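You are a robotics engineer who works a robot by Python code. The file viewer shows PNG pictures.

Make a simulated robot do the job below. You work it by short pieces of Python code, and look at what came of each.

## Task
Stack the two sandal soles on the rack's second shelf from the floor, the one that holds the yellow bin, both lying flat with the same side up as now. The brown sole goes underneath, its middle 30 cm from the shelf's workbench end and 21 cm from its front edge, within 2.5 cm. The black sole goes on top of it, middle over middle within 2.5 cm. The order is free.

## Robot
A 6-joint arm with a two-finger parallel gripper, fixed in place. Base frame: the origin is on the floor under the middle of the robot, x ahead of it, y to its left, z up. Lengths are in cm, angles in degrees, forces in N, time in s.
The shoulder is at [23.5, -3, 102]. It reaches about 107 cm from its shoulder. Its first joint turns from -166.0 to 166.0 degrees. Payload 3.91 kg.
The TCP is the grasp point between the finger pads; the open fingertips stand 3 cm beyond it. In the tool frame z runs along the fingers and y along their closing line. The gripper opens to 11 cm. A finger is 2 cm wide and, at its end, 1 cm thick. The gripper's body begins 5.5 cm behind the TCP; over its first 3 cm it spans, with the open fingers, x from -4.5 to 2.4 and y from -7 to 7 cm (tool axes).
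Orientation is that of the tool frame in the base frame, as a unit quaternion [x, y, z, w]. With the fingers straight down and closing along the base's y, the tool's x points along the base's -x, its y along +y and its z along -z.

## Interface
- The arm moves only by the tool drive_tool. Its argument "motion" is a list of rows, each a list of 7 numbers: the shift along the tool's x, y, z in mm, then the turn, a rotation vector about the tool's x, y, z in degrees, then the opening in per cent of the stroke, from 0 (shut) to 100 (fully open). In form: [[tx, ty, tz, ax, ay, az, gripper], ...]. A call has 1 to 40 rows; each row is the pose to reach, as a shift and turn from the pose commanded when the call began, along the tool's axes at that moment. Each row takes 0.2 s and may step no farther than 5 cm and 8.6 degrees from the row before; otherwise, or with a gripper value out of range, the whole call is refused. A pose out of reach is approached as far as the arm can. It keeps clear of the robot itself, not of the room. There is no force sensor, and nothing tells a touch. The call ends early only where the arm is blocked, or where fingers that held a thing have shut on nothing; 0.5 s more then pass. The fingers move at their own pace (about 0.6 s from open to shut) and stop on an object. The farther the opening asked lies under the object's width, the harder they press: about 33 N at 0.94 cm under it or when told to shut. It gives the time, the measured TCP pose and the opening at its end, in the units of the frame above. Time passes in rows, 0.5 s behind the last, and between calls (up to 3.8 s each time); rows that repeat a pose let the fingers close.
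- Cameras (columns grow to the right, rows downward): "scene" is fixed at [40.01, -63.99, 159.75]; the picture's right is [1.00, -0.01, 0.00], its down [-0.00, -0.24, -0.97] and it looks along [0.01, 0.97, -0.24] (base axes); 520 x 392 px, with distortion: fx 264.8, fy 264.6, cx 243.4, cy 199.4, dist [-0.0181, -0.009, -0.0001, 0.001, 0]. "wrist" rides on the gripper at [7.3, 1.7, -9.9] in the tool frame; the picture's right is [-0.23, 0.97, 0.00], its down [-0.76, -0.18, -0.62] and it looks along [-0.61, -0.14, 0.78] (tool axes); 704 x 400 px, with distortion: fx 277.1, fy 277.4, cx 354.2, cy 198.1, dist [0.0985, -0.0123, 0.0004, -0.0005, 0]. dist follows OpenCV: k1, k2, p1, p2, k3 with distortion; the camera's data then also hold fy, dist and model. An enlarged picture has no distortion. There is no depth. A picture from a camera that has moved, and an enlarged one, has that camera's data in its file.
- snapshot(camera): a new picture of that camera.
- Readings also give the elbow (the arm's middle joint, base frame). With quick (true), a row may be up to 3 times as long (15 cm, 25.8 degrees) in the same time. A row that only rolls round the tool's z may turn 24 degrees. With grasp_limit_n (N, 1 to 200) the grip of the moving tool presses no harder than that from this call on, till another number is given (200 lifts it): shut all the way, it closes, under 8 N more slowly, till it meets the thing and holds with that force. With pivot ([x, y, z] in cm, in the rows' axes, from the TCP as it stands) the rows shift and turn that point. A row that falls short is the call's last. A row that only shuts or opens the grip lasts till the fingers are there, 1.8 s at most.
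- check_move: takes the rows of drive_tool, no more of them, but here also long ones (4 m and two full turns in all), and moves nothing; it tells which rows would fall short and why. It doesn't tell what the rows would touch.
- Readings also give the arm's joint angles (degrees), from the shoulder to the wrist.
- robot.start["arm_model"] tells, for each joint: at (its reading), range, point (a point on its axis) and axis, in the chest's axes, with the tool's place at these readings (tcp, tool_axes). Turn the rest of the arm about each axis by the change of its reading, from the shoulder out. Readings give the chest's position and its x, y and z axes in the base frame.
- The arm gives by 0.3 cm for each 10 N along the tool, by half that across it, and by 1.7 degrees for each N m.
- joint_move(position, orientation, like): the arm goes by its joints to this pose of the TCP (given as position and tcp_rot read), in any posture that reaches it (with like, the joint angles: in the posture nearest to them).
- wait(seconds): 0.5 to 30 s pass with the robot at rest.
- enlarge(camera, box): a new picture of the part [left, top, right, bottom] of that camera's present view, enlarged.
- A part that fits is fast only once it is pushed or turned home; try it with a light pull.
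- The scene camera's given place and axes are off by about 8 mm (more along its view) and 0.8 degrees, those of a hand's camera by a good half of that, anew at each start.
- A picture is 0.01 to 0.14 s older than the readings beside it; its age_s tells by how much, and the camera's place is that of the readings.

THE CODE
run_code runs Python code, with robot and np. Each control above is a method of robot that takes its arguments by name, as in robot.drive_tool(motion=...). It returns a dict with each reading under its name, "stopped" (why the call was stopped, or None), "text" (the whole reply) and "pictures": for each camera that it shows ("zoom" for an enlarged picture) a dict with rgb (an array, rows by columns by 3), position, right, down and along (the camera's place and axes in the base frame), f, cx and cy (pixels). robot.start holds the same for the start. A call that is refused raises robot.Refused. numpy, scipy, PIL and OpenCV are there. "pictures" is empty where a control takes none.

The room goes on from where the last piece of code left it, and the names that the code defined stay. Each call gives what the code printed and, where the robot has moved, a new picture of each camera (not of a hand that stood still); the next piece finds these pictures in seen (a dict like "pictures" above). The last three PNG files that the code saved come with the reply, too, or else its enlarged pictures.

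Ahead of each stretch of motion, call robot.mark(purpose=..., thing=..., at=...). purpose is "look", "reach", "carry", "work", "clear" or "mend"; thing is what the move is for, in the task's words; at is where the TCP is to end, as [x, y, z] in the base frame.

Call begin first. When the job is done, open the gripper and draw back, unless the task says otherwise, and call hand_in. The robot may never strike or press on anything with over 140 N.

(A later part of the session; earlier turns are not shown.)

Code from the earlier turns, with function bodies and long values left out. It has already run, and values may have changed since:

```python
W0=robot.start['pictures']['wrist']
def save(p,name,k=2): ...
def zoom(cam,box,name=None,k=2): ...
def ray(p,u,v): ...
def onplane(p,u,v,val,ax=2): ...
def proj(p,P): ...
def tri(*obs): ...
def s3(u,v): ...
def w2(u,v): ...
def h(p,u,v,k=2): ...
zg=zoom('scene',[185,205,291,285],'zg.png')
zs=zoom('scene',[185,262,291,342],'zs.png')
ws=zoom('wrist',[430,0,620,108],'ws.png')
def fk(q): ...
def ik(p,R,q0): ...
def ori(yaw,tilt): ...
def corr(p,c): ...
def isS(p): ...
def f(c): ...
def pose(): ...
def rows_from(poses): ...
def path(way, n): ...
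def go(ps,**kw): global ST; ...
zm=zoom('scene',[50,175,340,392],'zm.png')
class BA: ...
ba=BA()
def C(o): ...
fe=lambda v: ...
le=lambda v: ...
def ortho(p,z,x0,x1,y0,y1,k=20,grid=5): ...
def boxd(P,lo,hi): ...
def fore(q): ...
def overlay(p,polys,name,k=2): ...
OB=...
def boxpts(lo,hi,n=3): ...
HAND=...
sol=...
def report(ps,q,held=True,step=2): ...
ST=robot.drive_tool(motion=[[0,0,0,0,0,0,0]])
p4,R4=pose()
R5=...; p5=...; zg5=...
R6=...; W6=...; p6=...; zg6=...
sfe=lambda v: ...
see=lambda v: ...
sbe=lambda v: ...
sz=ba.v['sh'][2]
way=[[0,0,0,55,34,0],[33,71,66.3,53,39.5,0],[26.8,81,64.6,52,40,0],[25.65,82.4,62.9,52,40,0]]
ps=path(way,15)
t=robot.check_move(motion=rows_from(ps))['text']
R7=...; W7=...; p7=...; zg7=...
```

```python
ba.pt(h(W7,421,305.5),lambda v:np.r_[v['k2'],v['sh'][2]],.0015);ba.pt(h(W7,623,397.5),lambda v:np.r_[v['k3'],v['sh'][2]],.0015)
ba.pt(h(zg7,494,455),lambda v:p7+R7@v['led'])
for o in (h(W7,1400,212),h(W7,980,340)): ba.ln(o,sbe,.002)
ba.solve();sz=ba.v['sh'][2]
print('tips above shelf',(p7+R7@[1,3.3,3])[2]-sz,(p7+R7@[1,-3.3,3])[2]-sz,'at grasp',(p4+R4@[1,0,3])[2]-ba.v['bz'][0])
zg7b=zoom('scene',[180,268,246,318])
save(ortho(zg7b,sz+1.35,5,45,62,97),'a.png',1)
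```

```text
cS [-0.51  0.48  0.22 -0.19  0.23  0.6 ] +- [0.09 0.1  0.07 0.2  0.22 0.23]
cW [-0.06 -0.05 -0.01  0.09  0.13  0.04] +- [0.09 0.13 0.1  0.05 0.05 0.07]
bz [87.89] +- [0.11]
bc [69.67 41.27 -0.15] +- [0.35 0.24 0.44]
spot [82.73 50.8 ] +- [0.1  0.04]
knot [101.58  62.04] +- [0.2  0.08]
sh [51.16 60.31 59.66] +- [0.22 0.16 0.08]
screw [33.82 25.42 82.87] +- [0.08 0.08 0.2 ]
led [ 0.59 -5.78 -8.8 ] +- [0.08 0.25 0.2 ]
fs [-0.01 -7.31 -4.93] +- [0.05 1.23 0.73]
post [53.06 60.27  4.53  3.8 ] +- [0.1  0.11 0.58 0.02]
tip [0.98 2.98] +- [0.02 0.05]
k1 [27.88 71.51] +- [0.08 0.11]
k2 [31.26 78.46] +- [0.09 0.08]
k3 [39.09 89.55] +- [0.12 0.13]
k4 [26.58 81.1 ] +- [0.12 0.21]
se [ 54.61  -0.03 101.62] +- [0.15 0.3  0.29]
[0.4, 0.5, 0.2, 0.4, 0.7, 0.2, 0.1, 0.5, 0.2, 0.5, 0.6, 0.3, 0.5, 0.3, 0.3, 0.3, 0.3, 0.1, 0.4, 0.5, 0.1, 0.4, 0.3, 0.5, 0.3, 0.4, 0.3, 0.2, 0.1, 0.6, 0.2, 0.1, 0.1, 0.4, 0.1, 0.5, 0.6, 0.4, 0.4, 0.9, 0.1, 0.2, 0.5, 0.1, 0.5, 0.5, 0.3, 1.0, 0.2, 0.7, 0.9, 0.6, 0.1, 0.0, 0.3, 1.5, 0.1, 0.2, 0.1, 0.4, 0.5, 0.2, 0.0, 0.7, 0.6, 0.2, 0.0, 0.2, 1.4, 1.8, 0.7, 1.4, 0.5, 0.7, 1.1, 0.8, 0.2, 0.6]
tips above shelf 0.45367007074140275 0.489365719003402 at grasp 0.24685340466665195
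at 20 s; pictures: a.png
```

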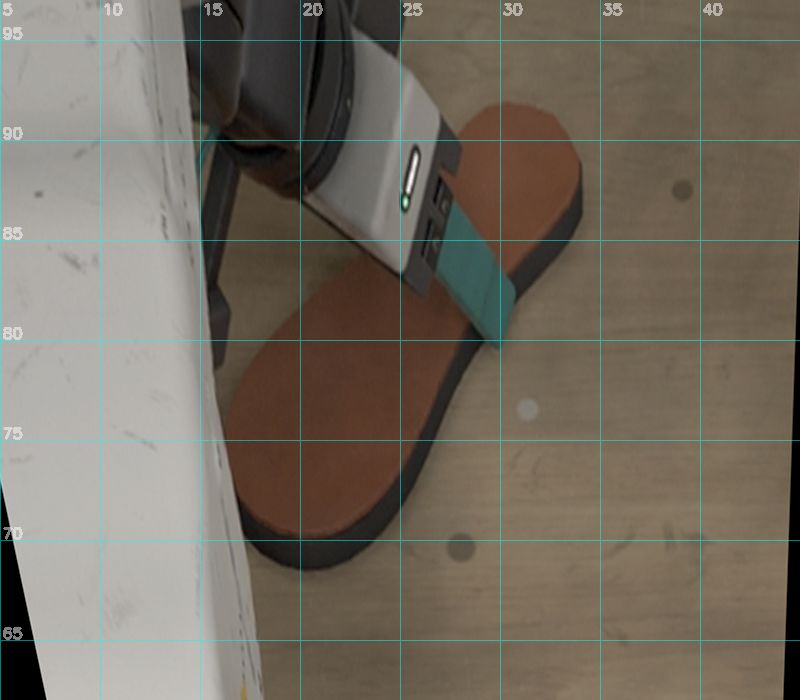

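```python
P=p7+[-.1,-.1,-.25]
go([(P,R7,0)])
robot.mark(purpose='clear',thing='brown sole',at=[37,59,70.5])
ST=robot.drive_tool(motion=[[0,0,0,0,0,0,80]]);print(ST['text'])
p8,R8=pose();W8=robot.snapshot(camera='wrist')['pictures']['wrist']
way=[[0,0,0,52,40,80],[25.6,81.4,65.0,52,40,80],[32,71,66.8,53,39.5,80],[37,59,70.5,55,34,80]]
psA=path(way,13);q=report(psA,ST['joint angles'],held=False)
print(robot.check_move(motion=rows_from(psA))['text'])
```

```text
time_s: 20.3
position: [25.63, 82.46, 63.06]
tcp_rot: [-0.412, 0.844, 0.149, 0.309]
width: 6.51
joint angles: [-94.6, 77.6, 0.0, 59.2, -67.8, 28.2, 100.2]
elbow: [20.38, 39.51, 107.2]
joints allow a turn about the tool's z of: [70.0, -270.0]
chest position: [23.54, 0.09, 101.92]
chest axes: [[1.0, -0.0002, -0.0001], [0.0002, 1.0, 0.0001], [0.0001, -0.0001, 1.0]]
time_s: 21.2
position: [25.6, 82.29, 62.73]
tcp_rot: [-0.413, 0.843, 0.152, 0.308]
width: 7.94
joint angles: [-94.6, 77.5, 0.0, 59.7, -68.6, 27.8, 101.1]
elbow: [20.05, 39.68, 107.08]
joints allow a turn about the tool's z of: [70.0, -270.0]
chest position: [23.53, 0.13, 101.92]
chest axes: [[1.0, 0.0004, 0.0], [-0.0004, 1.0, -0.0002], [0.0, 0.0002, 1.0]]
stopped in row 1: the arm was blocked; the commanded pose is now the measured one
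0 [25.6 82.2 63.2] [-95.  77.  61. -70.  28. 102.]  [(0.5, 'hand-shelf2'), (4.8, 'fore-beam3'), (6.7, 'wrist-shelf2')]
2 [25.7 80.8 65.3] [-95.  73.  67. -72.  27. 105.]  [(2.6, 'hand-shelf2'), (3.6, 'fore-beam3'), (8.8, 'wrist-shelf2')]
4 [28.5 76.3 66.1] [-93.  67.  79. -87.  24. 119.]  [(3.4, 'hand-shelf2'), (4.0, 'fore-beam3'), (9.7, 'wrist-shelf2')]
6 [32.5 70.1 67. ] [ -89.   61.   93. -107.   23.  138.]  [(4.3, 'hand-shelf2'), (6.0, 'fore-beam3'), (10.6, 'wrist-shelf2')]
8 [35.  64.5 68.6] [ -86.   55.  103. -120.   22.  148.]  [(5.8, 'hand-shelf2'), (8.3, 'fore-beam3'), (10.0, 'hand-post')]
10 [36.5 60.5 70. ] [ -83.   51.  110. -126.   20.  152.]  [(7.2, 'hand-shelf2'), (8.5, 'hand-post'), (10.3, 'fore-beam3')]
12 [37.  59.  70.5] [ -83.   49.  112. -128.   19.  153.]  [(7.7, 'hand-shelf2'), (8.2, 'hand-post'), (11.1, 'fore-beam3')]
every row is in reach
at 21 s; pictures: scene, wrist
```

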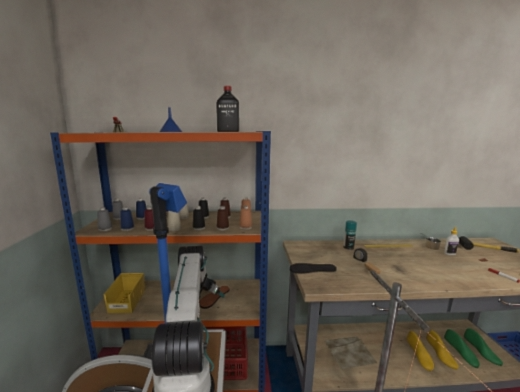

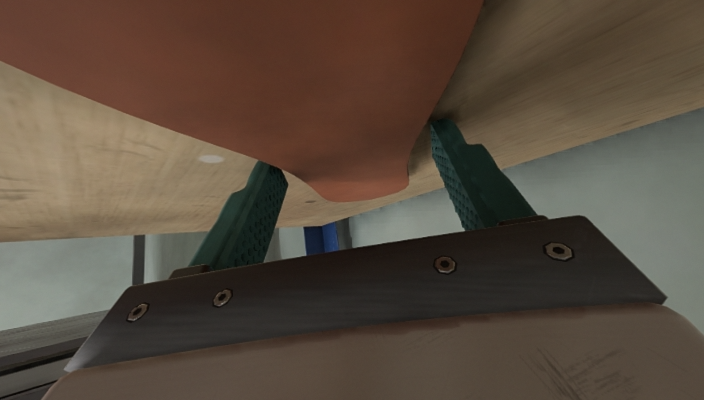

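```python
print('tips above shelf',(p8+R8@[1,4,3])[2]-sz,(p8+R8@[1,-4,3])[2]-sz)
w8=zoom('wrist',[180,20,532,220],'w8.png');zg8=zoom('scene',[180,268,246,318],'zg8.png')
zk8=zoom('scene',[280,245,345,294]);save(ortho(zk8,ba.v['bz'][0]+1.35,60,100,52,76,25),'a.png',1)
```

```text
tips above shelf 0.14154679792502378 0.12662264966834158
at 21 s; pictures: w8.png, zg8.png, a.png
```

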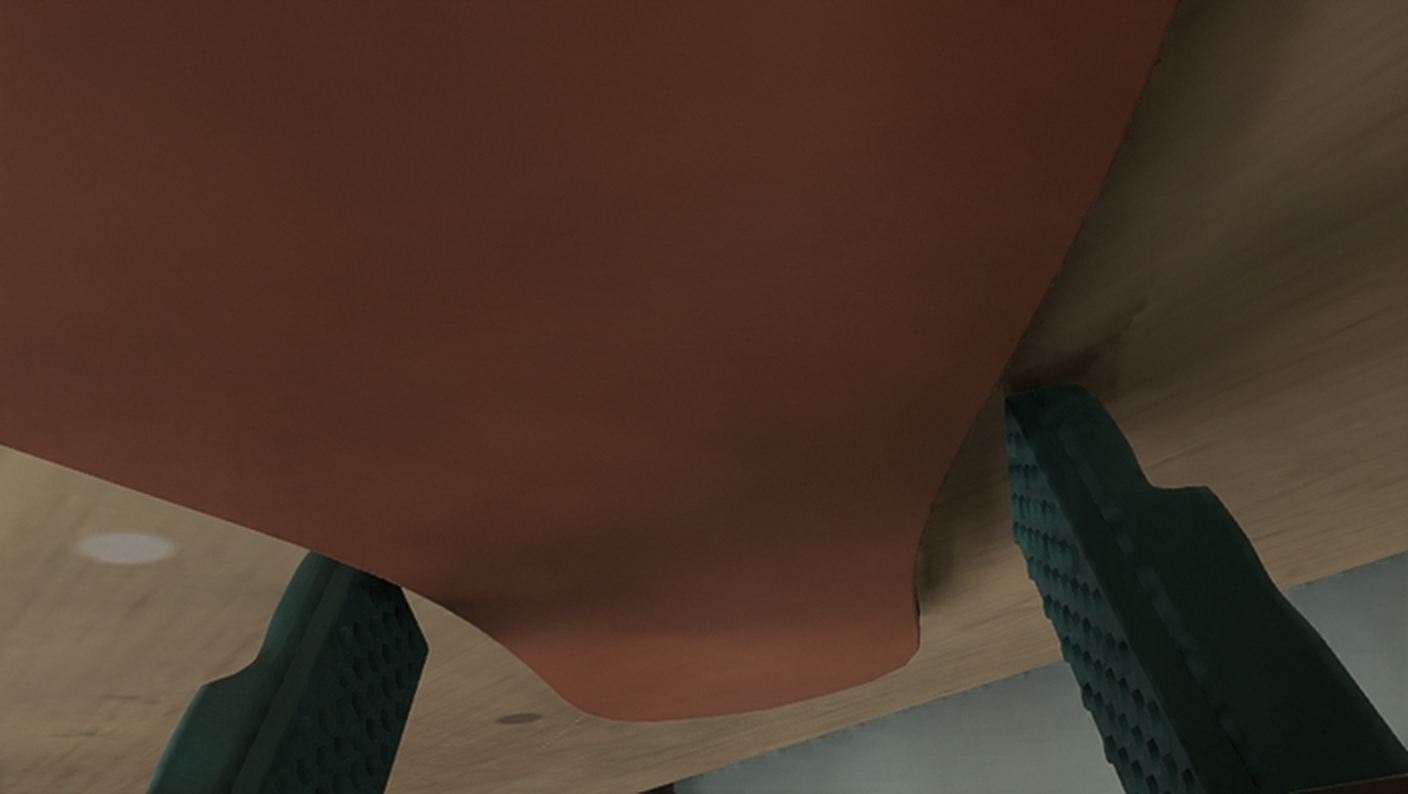

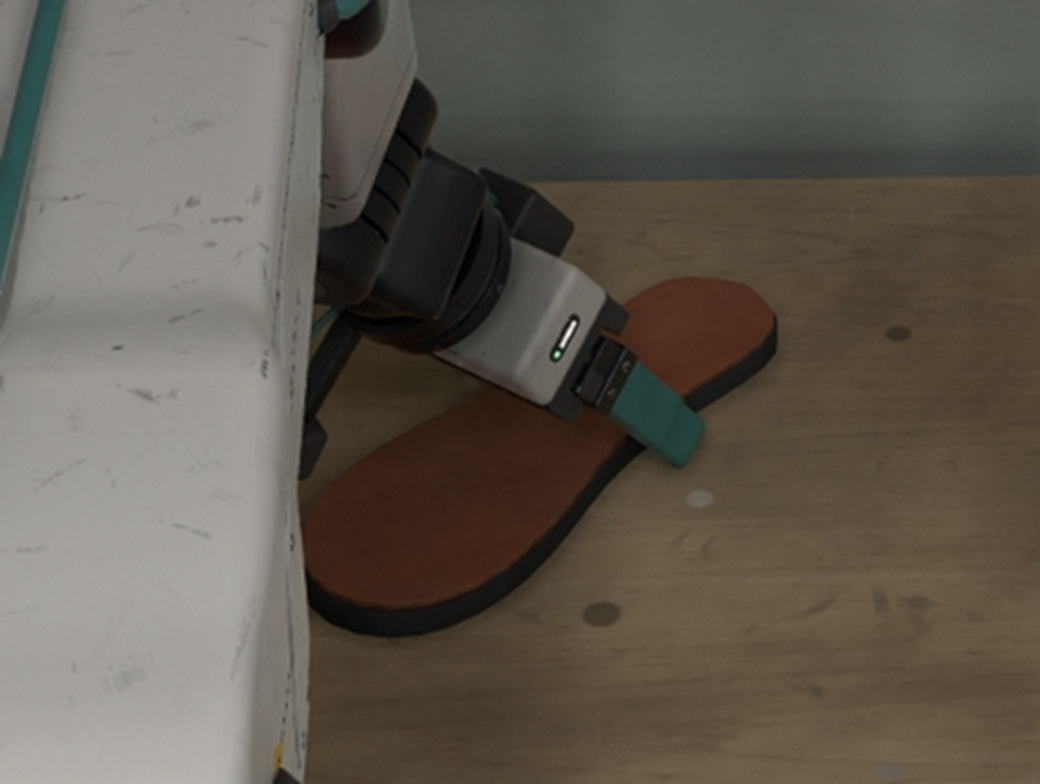

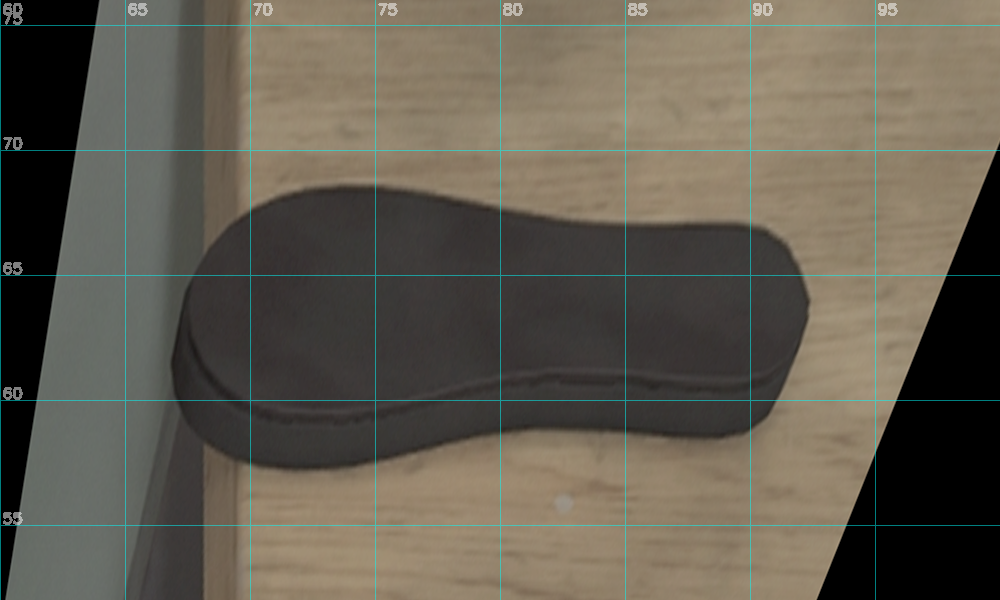

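```python
robot.mark(purpose='clear',thing='brown sole',at=[37,59,70.5])
way=[[0,0,0,52,40,72],[25.7,81.7,64.9,52,40,80],[32,71,66.8,53,39.5,80],[37,59,70.5,55,34,80]]
go(path(way,13));p9,R9=pose();W9=robot.snapshot(camera='wrist')['pictures']['wrist']
way=[[0,0,0,55,34,80],[42.5,49,80,44,32,80],[54,44.5,93.5,24,35,80],[69.5,48.5,97.3,7,37,80],[78,57.5,96.5,0,37,80],[81.2,63.6,93.8,-.5,37,80]]
psB=path(way,27);q=report(psB,ST['joint angles'],held=False)
print(robot.check_move(motion=rows_from(psB))['text'])
```

```text
time_s: 24.2
position: [36.88, 58.99, 70.72]
tcp_rot: [-0.442, 0.848, 0.133, 0.262]
width: 8.82
joint angles: [-82.8, 49.1, 0.0, 111.9, -126.0, 19.5, 151.1]
elbow: [28.08, 31.98, 127.03]
joints allow a turn about the tool's z of: [20.0, -320.0]
chest position: [23.54, 0.11, 101.92]
chest axes: [[1.0, 0.0, -0.0001], [0.0, 1.0, -0.0001], [0.0001, 0.0001, 1.0]]
0 [36.9 58.8 70.9] [ -83.   49.  113. -127.   19.  152.]  [(8.0, 'hand-shelf2'), (8.3, 'hand-post'), (11.1, 'fore-beam3')]
2 [37.5 57.2 71.9] [ -82.   46.  115. -127.   19.  152.]  [(8.5, 'hand-post'), (9.1, 'hand-shelf2'), (11.9, 'fore-beam3')]
4 [38.7 54.3 74.1] [ -80.   42.  120. -125.   19.  152.]  [(9.5, 'hand-post'), (11.4, 'hand-shelf2'), (13.5, 'fore-beam3')]
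6 [40.8 50.8 77.4] [ -78.   36.  125. -120.   19.  148.]  [(11.2, 'hand-post'), (13.4, 'hand-deck'), (13.8, 'wrist-deck')]
8 [43.8 48.1 81.9] [ -75.   30.  128. -106.   18.  135.]  [(10.9, 'hand-post'), (12.5, 'hand-deck'), (13.9, 'hand-beam3')]
10 [48.1 45.7 88.2] [-70.  22. 128. -83.  20. 115.]  [(9.0, 'hand-post'), (11.1, 'hand-beam3'), (13.9, 'wrist-beam3')]
12 [53.7 44.5 93.4] [-65.  18. 124. -67.  24. 101.]  [(8.7, 'hand-post'), (10.0, 'hand-beam3'), (11.8, 'hand-bench')]
14 [61.1 45.6 96. ] [-60.  21. 115. -59.  29.  94.]  [(7.7, 'hand-bench'), (8.3, 'hand-post'), (8.5, 'hand-beam3')]
16 [68.6 48.1 97.3] [-56.  28. 102. -52.  35.  88.]  [(6.4, 'hand-bench'), (6.9, 'hand-post'), (7.2, 'hand-beam3')]
18 [73.9 52.1 97.1] [-55.  36.  89. -47.  41.  85.]  [(5.0, 'wrist-post'), (5.8, 'wrist-beam3'), (6.0, 'fore-post')]
20 [77.6 56.9 96.6] [-55.  45.  74. -42.  47.  81.]  [(5.0, 'wrist-post'), (5.4, 'fore-post'), (5.6, 'wrist-beam3')]
22 [79.8 60.5 95.5] [-55.  51.  63. -40.  51.  78.]  [(4.6, 'hand-bench'), (5.1, 'fore-post'), (6.5, 'fore-beam3')]
24 [80.9 62.8 94.2] [-56.  56.  55. -39.  53.  76.]  [(3.3, 'hand-bench'), (4.8, 'fore-post'), (5.9, 'fore-beam3')]
26 [81.2 63.6 93.8] [-56.  58.  52. -38.  54.  75.]  [(2.9, 'hand-bench'), (4.6, 'fore-post'), (5.6, 'fore-beam3')]
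every row is in reach
at 24 s; pictures: scene, wrist
```

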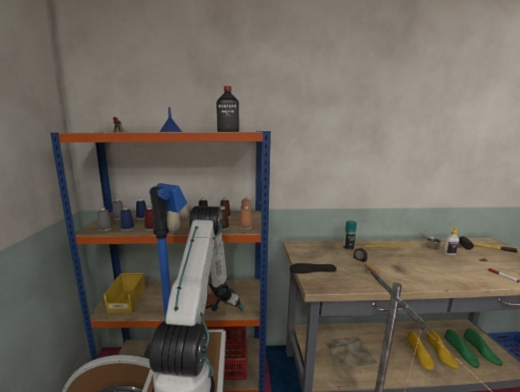

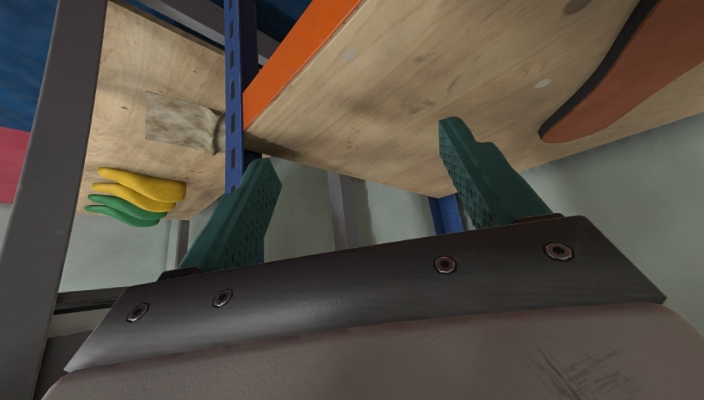

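```python
robot.mark(purpose='reach',thing='black sole',at=[81.6,63.9,91.1])
way=[[0,0,0,55,34,80],[42.5,49,80,44,32,80],[54,44.5,93.5,24,35,80],[70.5,48.3,97.3,7,37,80],[78.7,57.5,96.5,0,37,80],[81.3,63.8,93.8,-.5,37,80]]
go(path(way,27));p10,R10=pose();W10=robot.snapshot(camera='wrist')['pictures']['wrist']
zg10=zoom('scene',[255,215,361,295],'zg10.png');zb10=zoom('scene',[175,262,281,342])
bz=ba.v['bz'][0]
save(ortho(W10,bz+1.3,60,100,52,76,25),'a.png',1);save(ortho(zb10,sz+1.35,5,60,55,103),'b.png',1)
```

```text
time_s: 30.1
position: [81.43, 63.74, 93.74]
tcp_rot: [0.004, 0.948, -0.004, 0.317]
width: 8.82
joint angles: [-55.8, 59.3, 0.0, 50.1, -38.0, 54.8, 74.4]
elbow: [45.45, 29.13, 120.39]
joints allow a turn about the tool's z of: [90.0, -240.0]
chest position: [23.54, 0.12, 101.92]
chest axes: [[1.0, 0.0, -0.0001], [0.0, 1.0, -0.0002], [0.0001, 0.0002, 1.0]]
at 30 s; pictures: scene, wrist, zg10.png, a.png, b.png
```

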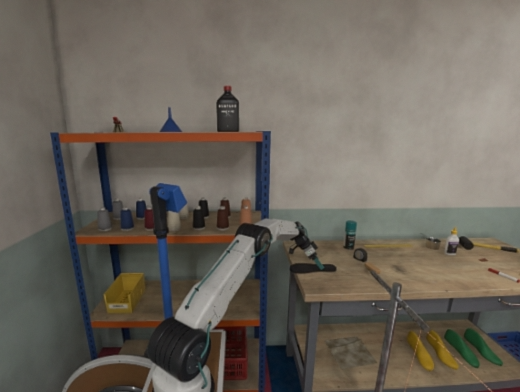

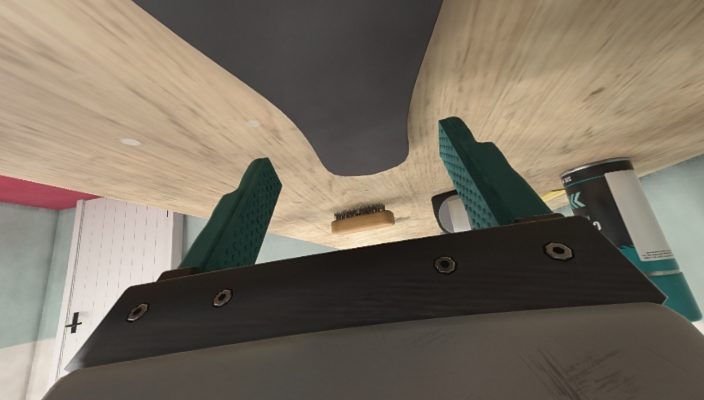

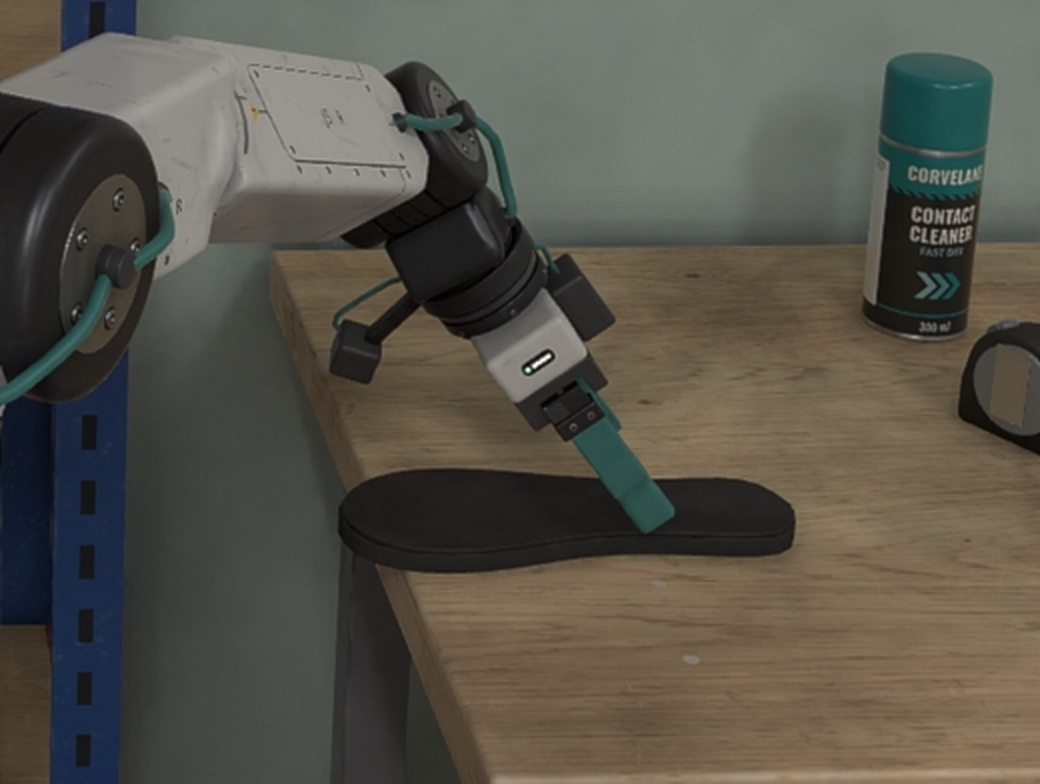

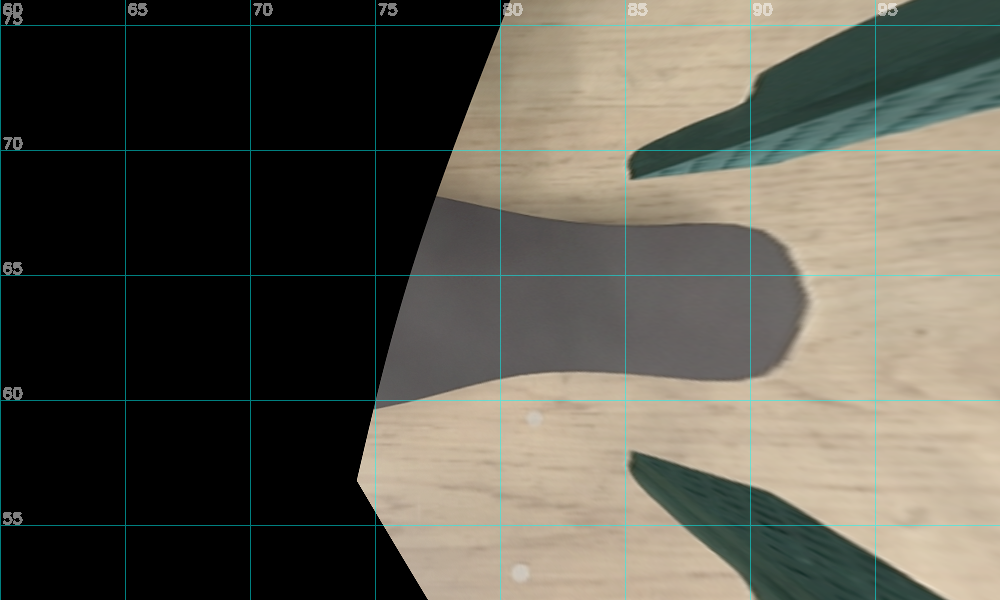

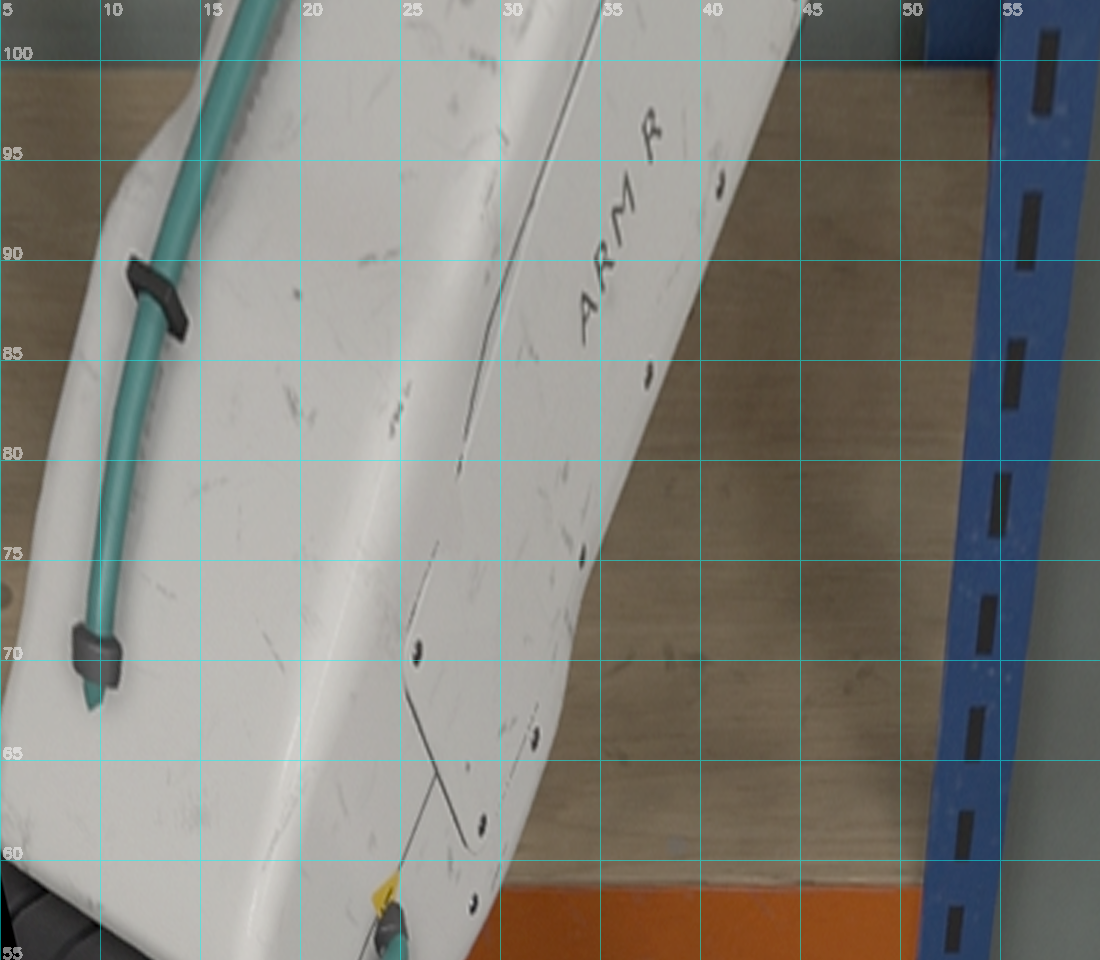

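```python
robot.mark(purpose='reach',thing='black sole',at=[81.6,64.05,91.15])
go(path([[0,0,0,-.5,37,80],[81.65,64.0,91.1,-.5,37,80]],4))
W11=robot.snapshot(camera='wrist')['pictures']['wrist']
def darkat(p,P):
    u,v=proj(ba.cam(p),P)[0].round().astype(int);return p['rgb'][v-1:v+2,u-1:u+2].mean((0,1))
chk=[darkat(W11,[x,y,bz+1.3]) for x,y in [(83,61.8),(83,66.4),(90.5,64),(80,59.8),(80,68.7)]];print(chk)
ok=all(abs(c[0]-c[2])<18 for c in chk[:3]) and all(c[0]-c[2]>18 for c in chk[3:]) and not ST['stopped']
if ok:
    ST=robot.drive_tool(motion=[[0,0,0,0,0,0,0]]);print(ST['text']);p12,R12=pose();W12=robot.snapshot(camera='wrist')['pictures']['wrist'];zg12=zoom('scene',[280,235,350,288])
    if 5.3<ST['width']<7.0 and not ST['stopped']:
        robot.mark(purpose='carry',thing='black sole',at=[25.8,82.6,64.5])
        go(path([[0,0,0,-.5,37,0],[81.5,63.5,93,-.5,37,0],[80.5,61,95.6,-.5,37,0]],5))
        p13,R13=pose();zg13=zoom('scene',[280,230,350,283],'zg13.png')
```

```text
time_s: 31.2
position: [81.63, 64.03, 91.01]
tcp_rot: [0.006, 0.948, 0.0, 0.318]
width: 8.82
joint angles: [-55.6, 61.0, 0.0, 50.3, -38.7, 52.9, 76.0]
elbow: [45.8, 29.69, 119.28]
joints allow a turn about the tool's z of: [90.0, -240.0]
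chest position: [23.54, 0.12, 101.92]
chest axes: [[1.0, 0.0, -0.0001], [0.0, 1.0, -0.0002], [0.0001, 0.0002, 1.0]]
[array([75.22, 72.44, 71.89]), array([69.67, 67.11, 65.11]), array([87.  , 83.22, 81.33]), array([177.56, 155.33, 128.89]), array([94.89, 82.44, 63.67])]
time_s: 32.7
position: [81.58, 64.07, 91.02]
tcp_rot: [0.006, 0.948, -0.001, 0.317]
width: 6.54
joint angles: [-55.7, 61.1, 0.0, 50.2, -38.7, 53.0, 75.9]
elbow: [45.53, 29.63, 119.17]
joints allow a turn about the tool's z of: [90.0, -240.0]
chest position: [23.54, 0.11, 101.92]
chest axes: [[1.0, 0.0, -0.0001], [0.0, 1.0, -0.0001], [0.0001, 0.0001, 1.0]]
time_s: 34.1
position: [80.59, 60.89, 95.6]
tcp_rot: [0.005, 0.948, -0.001, 0.317]
width: 6.54
joint angles: [-55.0, 52.9, 0.0, 59.6, -39.3, 51.7, 76.3]
elbow: [44.51, 27.36, 124.79]
joints allow a turn about the tool's z of: [90.0, -240.0]
chest position: [23.55, 0.12, 101.92]
chest axes: [[1.0, 0.0, -0.0001], [0.0, 1.0, -0.0001], [0.0001, 0.0001, 1.0]]
at 34 s; pictures: scene, wrist, zg13.png
```

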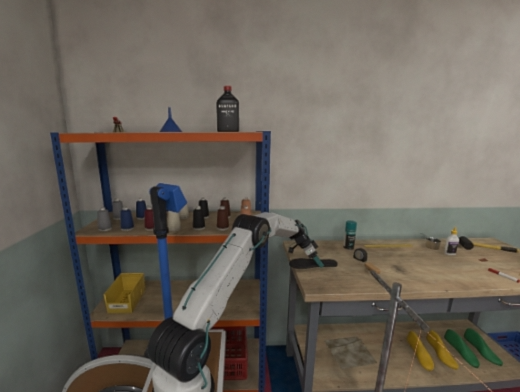

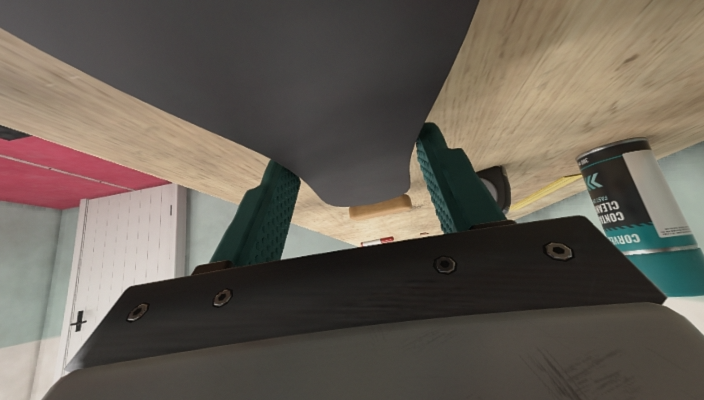

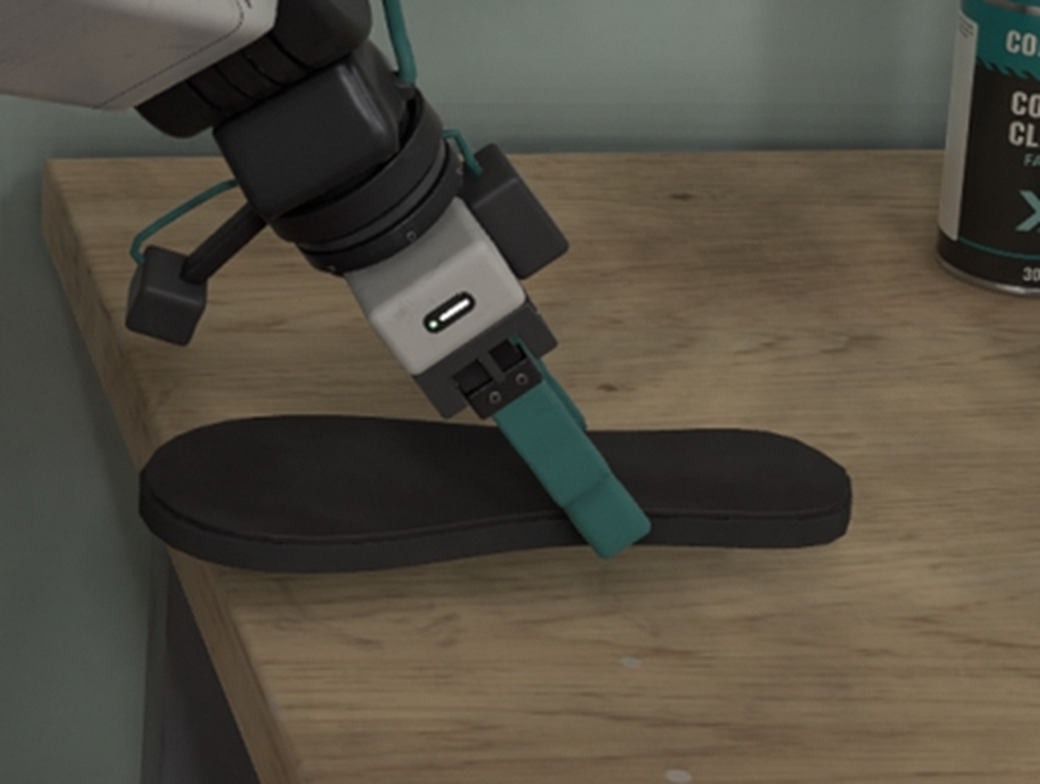

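```python
W13=seen['wrist'];SOLE=(sol+[-.25,0,0])@ori(0,37)
def minclear(ps,q,held=True):
    o=[]
    for P,Q,g in ps:
        q,e=ik(P,Q,q);pts=fk(q)[2]
        parts={'hand':(P+HAND@Q.T,0),'fore':(fore(q),4.5),'wrist':(pts[5]+np.linspace(0,9,4)[:,None]*Q[:,2],5.5),'elbow':(pts[3][None],7.5)}
        if held: parts['sole']=(P+SOLE@Q.T,0)
        o+=[(round(float(boxd(X,*OB[b]).min()-r),1),a+'-'+b) for a,(X,r) in parts.items() for b in OB]
    d={}
    for v,k in sorted(o): d.setdefault(k,v)
    return list(d.items())[:6]
way=[[0,0,0,-.5,37,0],[77.5,54,96.8,1,37,0],[69.5,46,97.2,8,36.5,0],[53,42,93.8,27,34,0],[41.7,47,80,47,31,0],[37,59,70.5,55,34,0]]
ps=path(way,27);m=minclear(ps,ST['joint angles']);print(m)
t=robot.check_move(motion=rows_from(ps))['text'];print(t)
if t.startswith('every') and m[0][1]>4:
    go(ps);p14,R14=pose();W14=robot.snapshot(camera='wrist')['pictures']['wrist']
    zg14=zoom('scene',[175,262,281,342],'zg14.png')
    save(ortho(W14,sz+1.35,5,45,62,97),'a.png',1);save(ortho(zg8,sz+1.35,5,45,62,97),'b.png',1)
```

```text
[('sole-bench', 4.5), ('hand-bench', 4.7), ('sole-post', 4.8), ('fore-post', 5.6), ('wrist-post', 6.2), ('wrist-beam3', 6.8)]
every row is in reach
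time_s: 39.8
position: [37.05, 58.99, 70.67]
tcp_rot: [-0.443, 0.849, 0.136, 0.255]
width: 6.54
joint angles: [-82.4, 49.0, 0.0, 112.0, -128.0, 18.5, 152.8]
elbow: [28.02, 32.08, 127.03]
joints allow a turn about the tool's z of: [20.0, -320.0]
chest position: [23.54, 0.12, 101.92]
chest axes: [[1.0, 0.0, -0.0001], [0.0, 1.0, -0.0002], [0.0001, 0.0002, 1.0]]
at 40 s; pictures: scene, wrist, zg14.png, a.png, b.png
```

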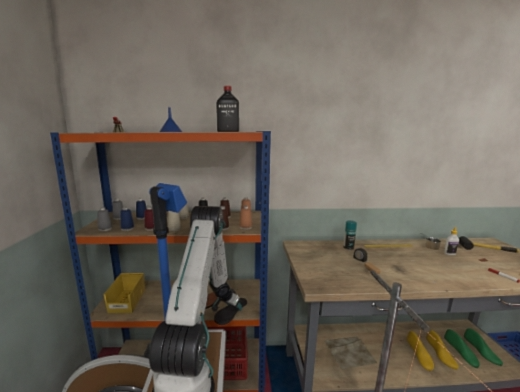

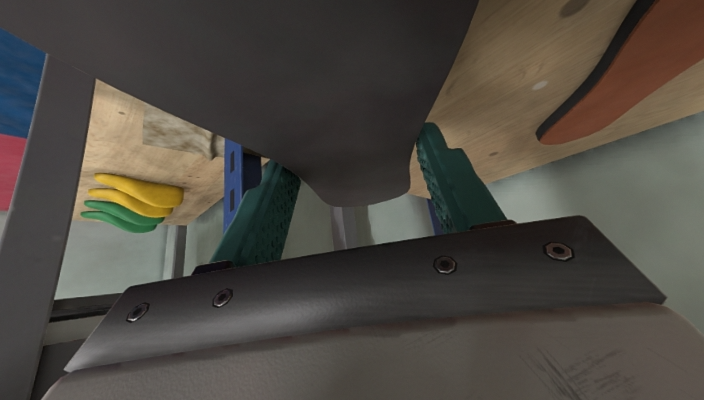

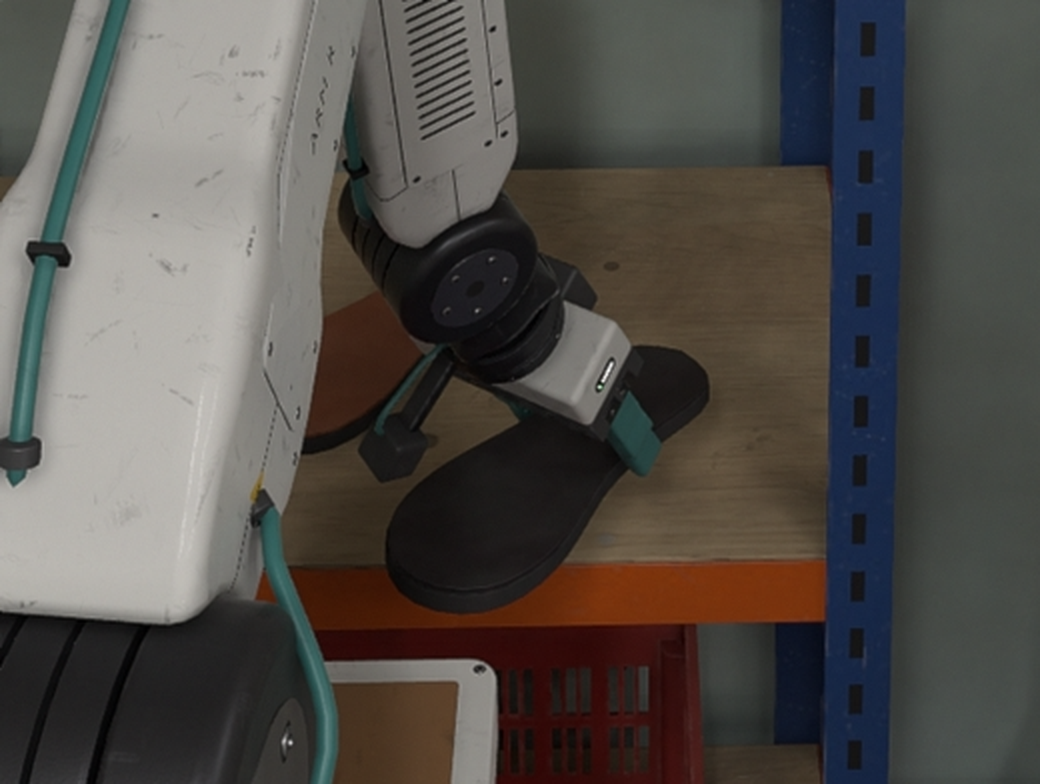

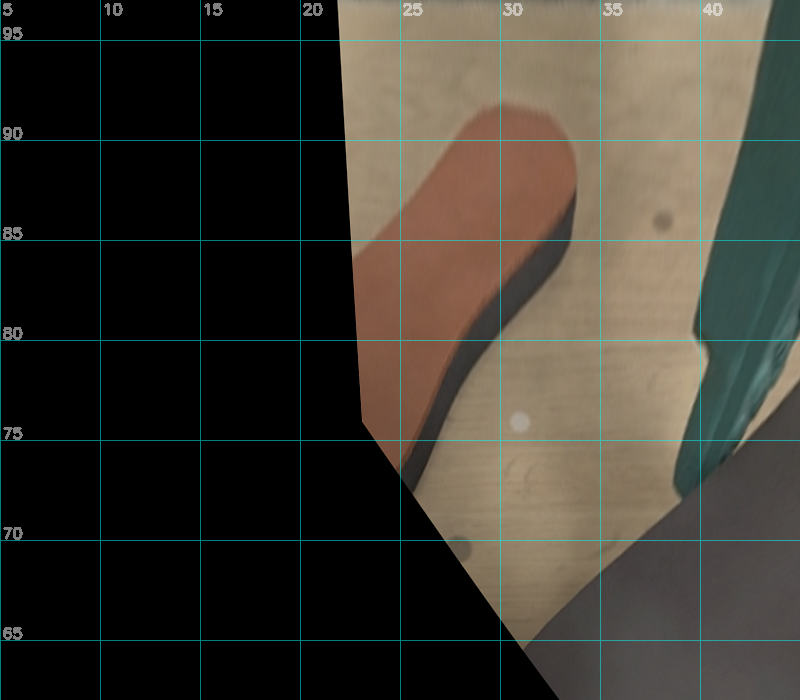

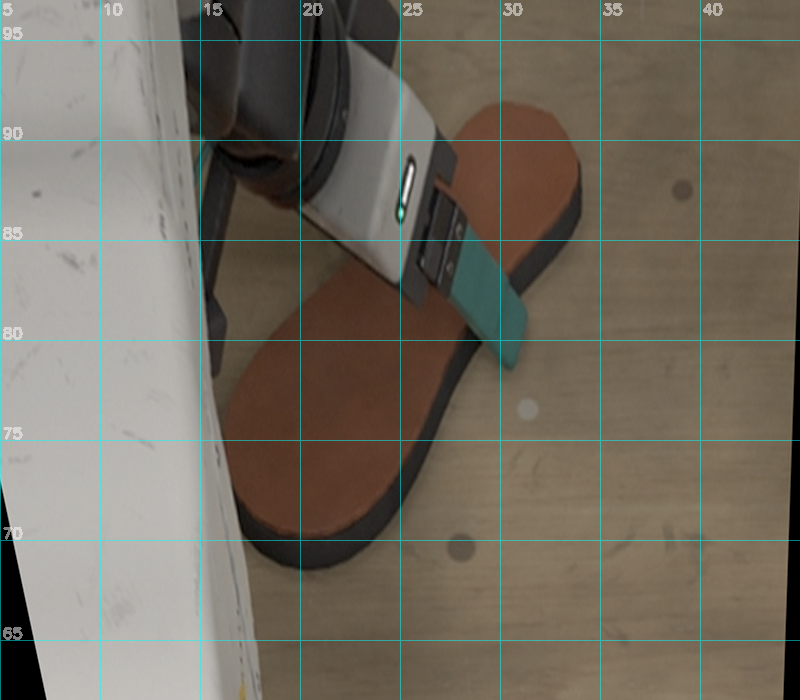

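```python
robot.mark(purpose='carry',thing='black sole',at=[25.85,82.7,64.4])
way=[[0,0,0,55,34,0],[33,71,67.2,53,36.8,0],[26.7,81.6,65.9,52,37,0],[25.85,82.7,64.42,52,37,0]]
ps=path(way,15);m=minclear(ps,ST['joint angles']);print(m)
t=robot.check_move(motion=rows_from(ps))['text'];print(t)
if t.startswith('every') and dict(m).get('fore-beam3',9)>2.3:
    go(ps);p15,R15=pose();W15=robot.snapshot(camera='wrist')['pictures']['wrist']
    w15=zoom('wrist',[180,20,532,220],'w15.png');zg15=zoom('scene',[180,268,246,318],'zg15.png')
    save(ortho(zg15,sz+2.7,5,45,62,97),'b.png',1)
```

```text
[('sole-shelf2', 1.6), ('hand-shelf2', 1.7), ('fore-beam3', 2.7), ('sole-post', 6.7), ('hand-post', 8.2), ('wrist-shelf2', 8.4)]
every row is in reach
time_s: 43.2
position: [25.88, 82.63, 64.41]
tcp_rot: [-0.417, 0.852, 0.138, 0.286]
width: 6.54
joint angles: [-94.0, 76.2, 0.0, 58.8, -58.5, 28.2, 90.7]
elbow: [20.2, 39.44, 107.96]
joints allow a turn about the tool's z of: [80.0, -260.0]
chest position: [23.54, 0.12, 101.92]
chest axes: [[1.0, 0.0, -0.0001], [0.0, 1.0, -0.0002], [0.0001, 0.0002, 1.0]]
at 43 s; pictures: scene, wrist, w15.png, zg15.png, b.png
```

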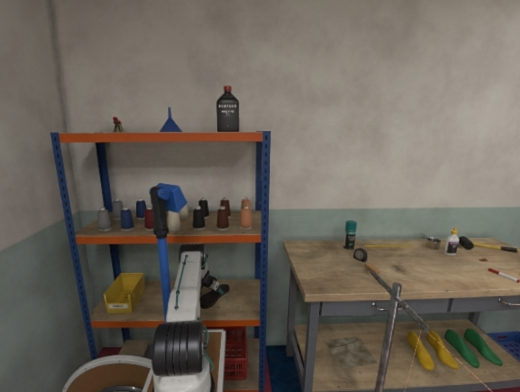

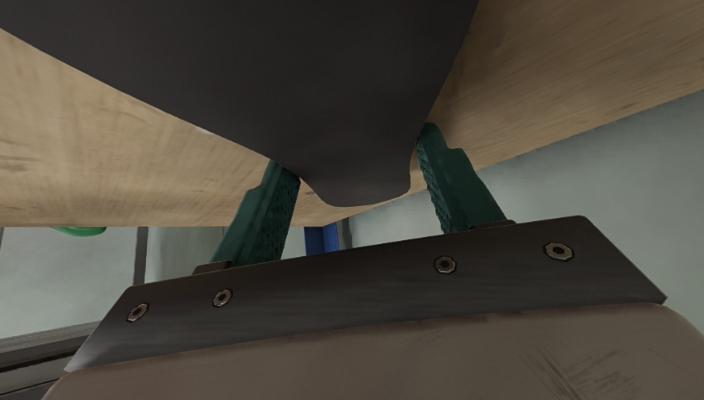

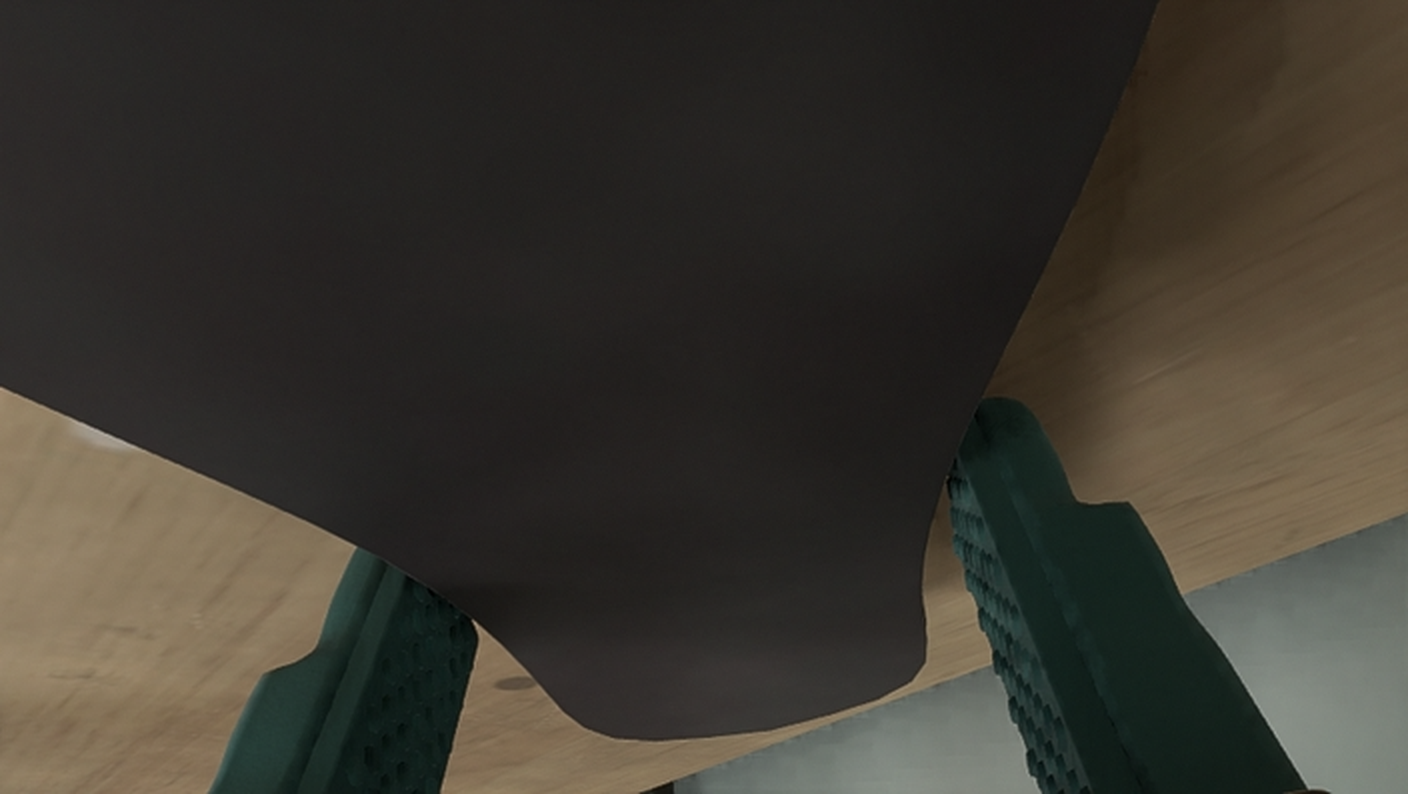

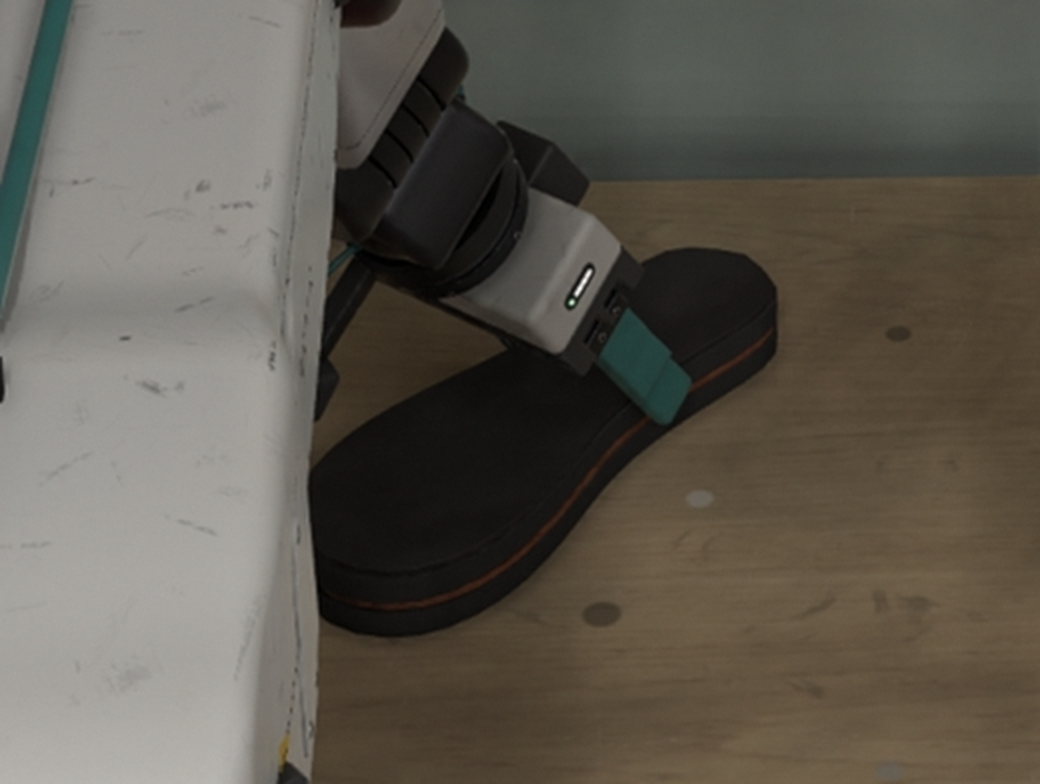

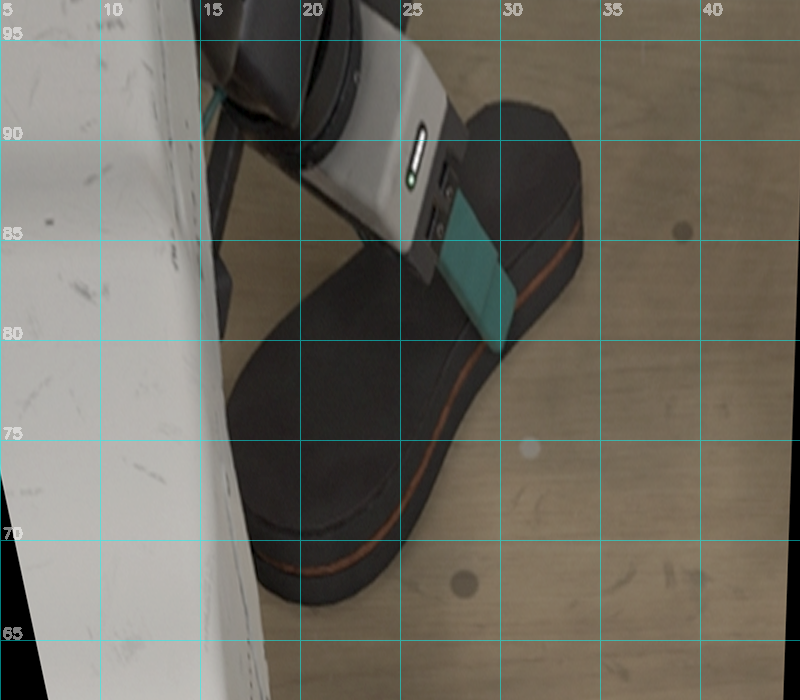

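```python
robot.mark(purpose='clear',thing='black sole',at=[39,53,75])
ST=robot.drive_tool(motion=[[0,0,0,0,0,0,100]]);print(ST['text'])
way=[[0,0,0,52,37,100],[25.9,82.0,66.6,52,40,100],[32,71,67.8,53,40,100],[37,59,71.3,55,34,100],[39,53,75,53,32,100]]
ps=path(way,16);m=minclear(ps,ST['joint angles'],False);print(m)
t=robot.check_move(motion=rows_from(ps))['text'];print(t)
if t.startswith('every') and dict(m).get('fore-beam3',9)>2.3 and ST['width']>10:
    go(ps);p16,R16=pose();W16=robot.snapshot(camera='wrist')['pictures']['wrist']
    zg16=zoom('scene',[175,262,281,342],'zg16.png');w16=zoom('wrist',[420,0,704,180],'w16.png')
    save(np.hstack([ortho(W16,sz+2.7,10,45,62,97),ortho(zg16,sz+2.7,10,45,62,97)]),'a.png',1)
```

```text
time_s: 44.1
position: [25.89, 82.47, 64.27]
tcp_rot: [-0.415, 0.852, 0.14, 0.288]
width: 10.99
joint angles: [-94.0, 76.3, 0.0, 58.9, -59.4, 28.2, 91.9]
elbow: [20.2, 39.44, 107.96]
joints allow a turn about the tool's z of: [80.0, -260.0]
chest position: [23.54, 0.12, 101.92]
chest axes: [[1.0, 0.0, -0.0001], [0.0, 1.0, -0.0002], [0.0001, 0.0002, 1.0]]
[('hand-shelf2', 1.9), ('fore-beam3', 2.8), ('hand-post', 8.3), ('wrist-shelf2', 8.5), ('elbow-beam3', 12.8), ('wrist-post', 13.2)]
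every row is in reach
time_s: 47.7
position: [38.91, 53.17, 75.23]
tcp_rot: [-0.431, 0.859, 0.122, 0.246]
width: 10.99
joint angles: [-79.5, 40.2, 0.0, 121.4, -127.4, 17.3, 151.4]
elbow: [29.12, 27.32, 132.31]
joints allow a turn about the tool's z of: [20.0, -320.0]
chest position: [23.54, 0.11, 101.92]
chest axes: [[1.0, 0.0, -0.0001], [0.0, 1.0, -0.0001], [0.0001, 0.0001, 1.0]]
at 48 s; pictures: scene, wrist, zg16.png, w16.png, a.png
```

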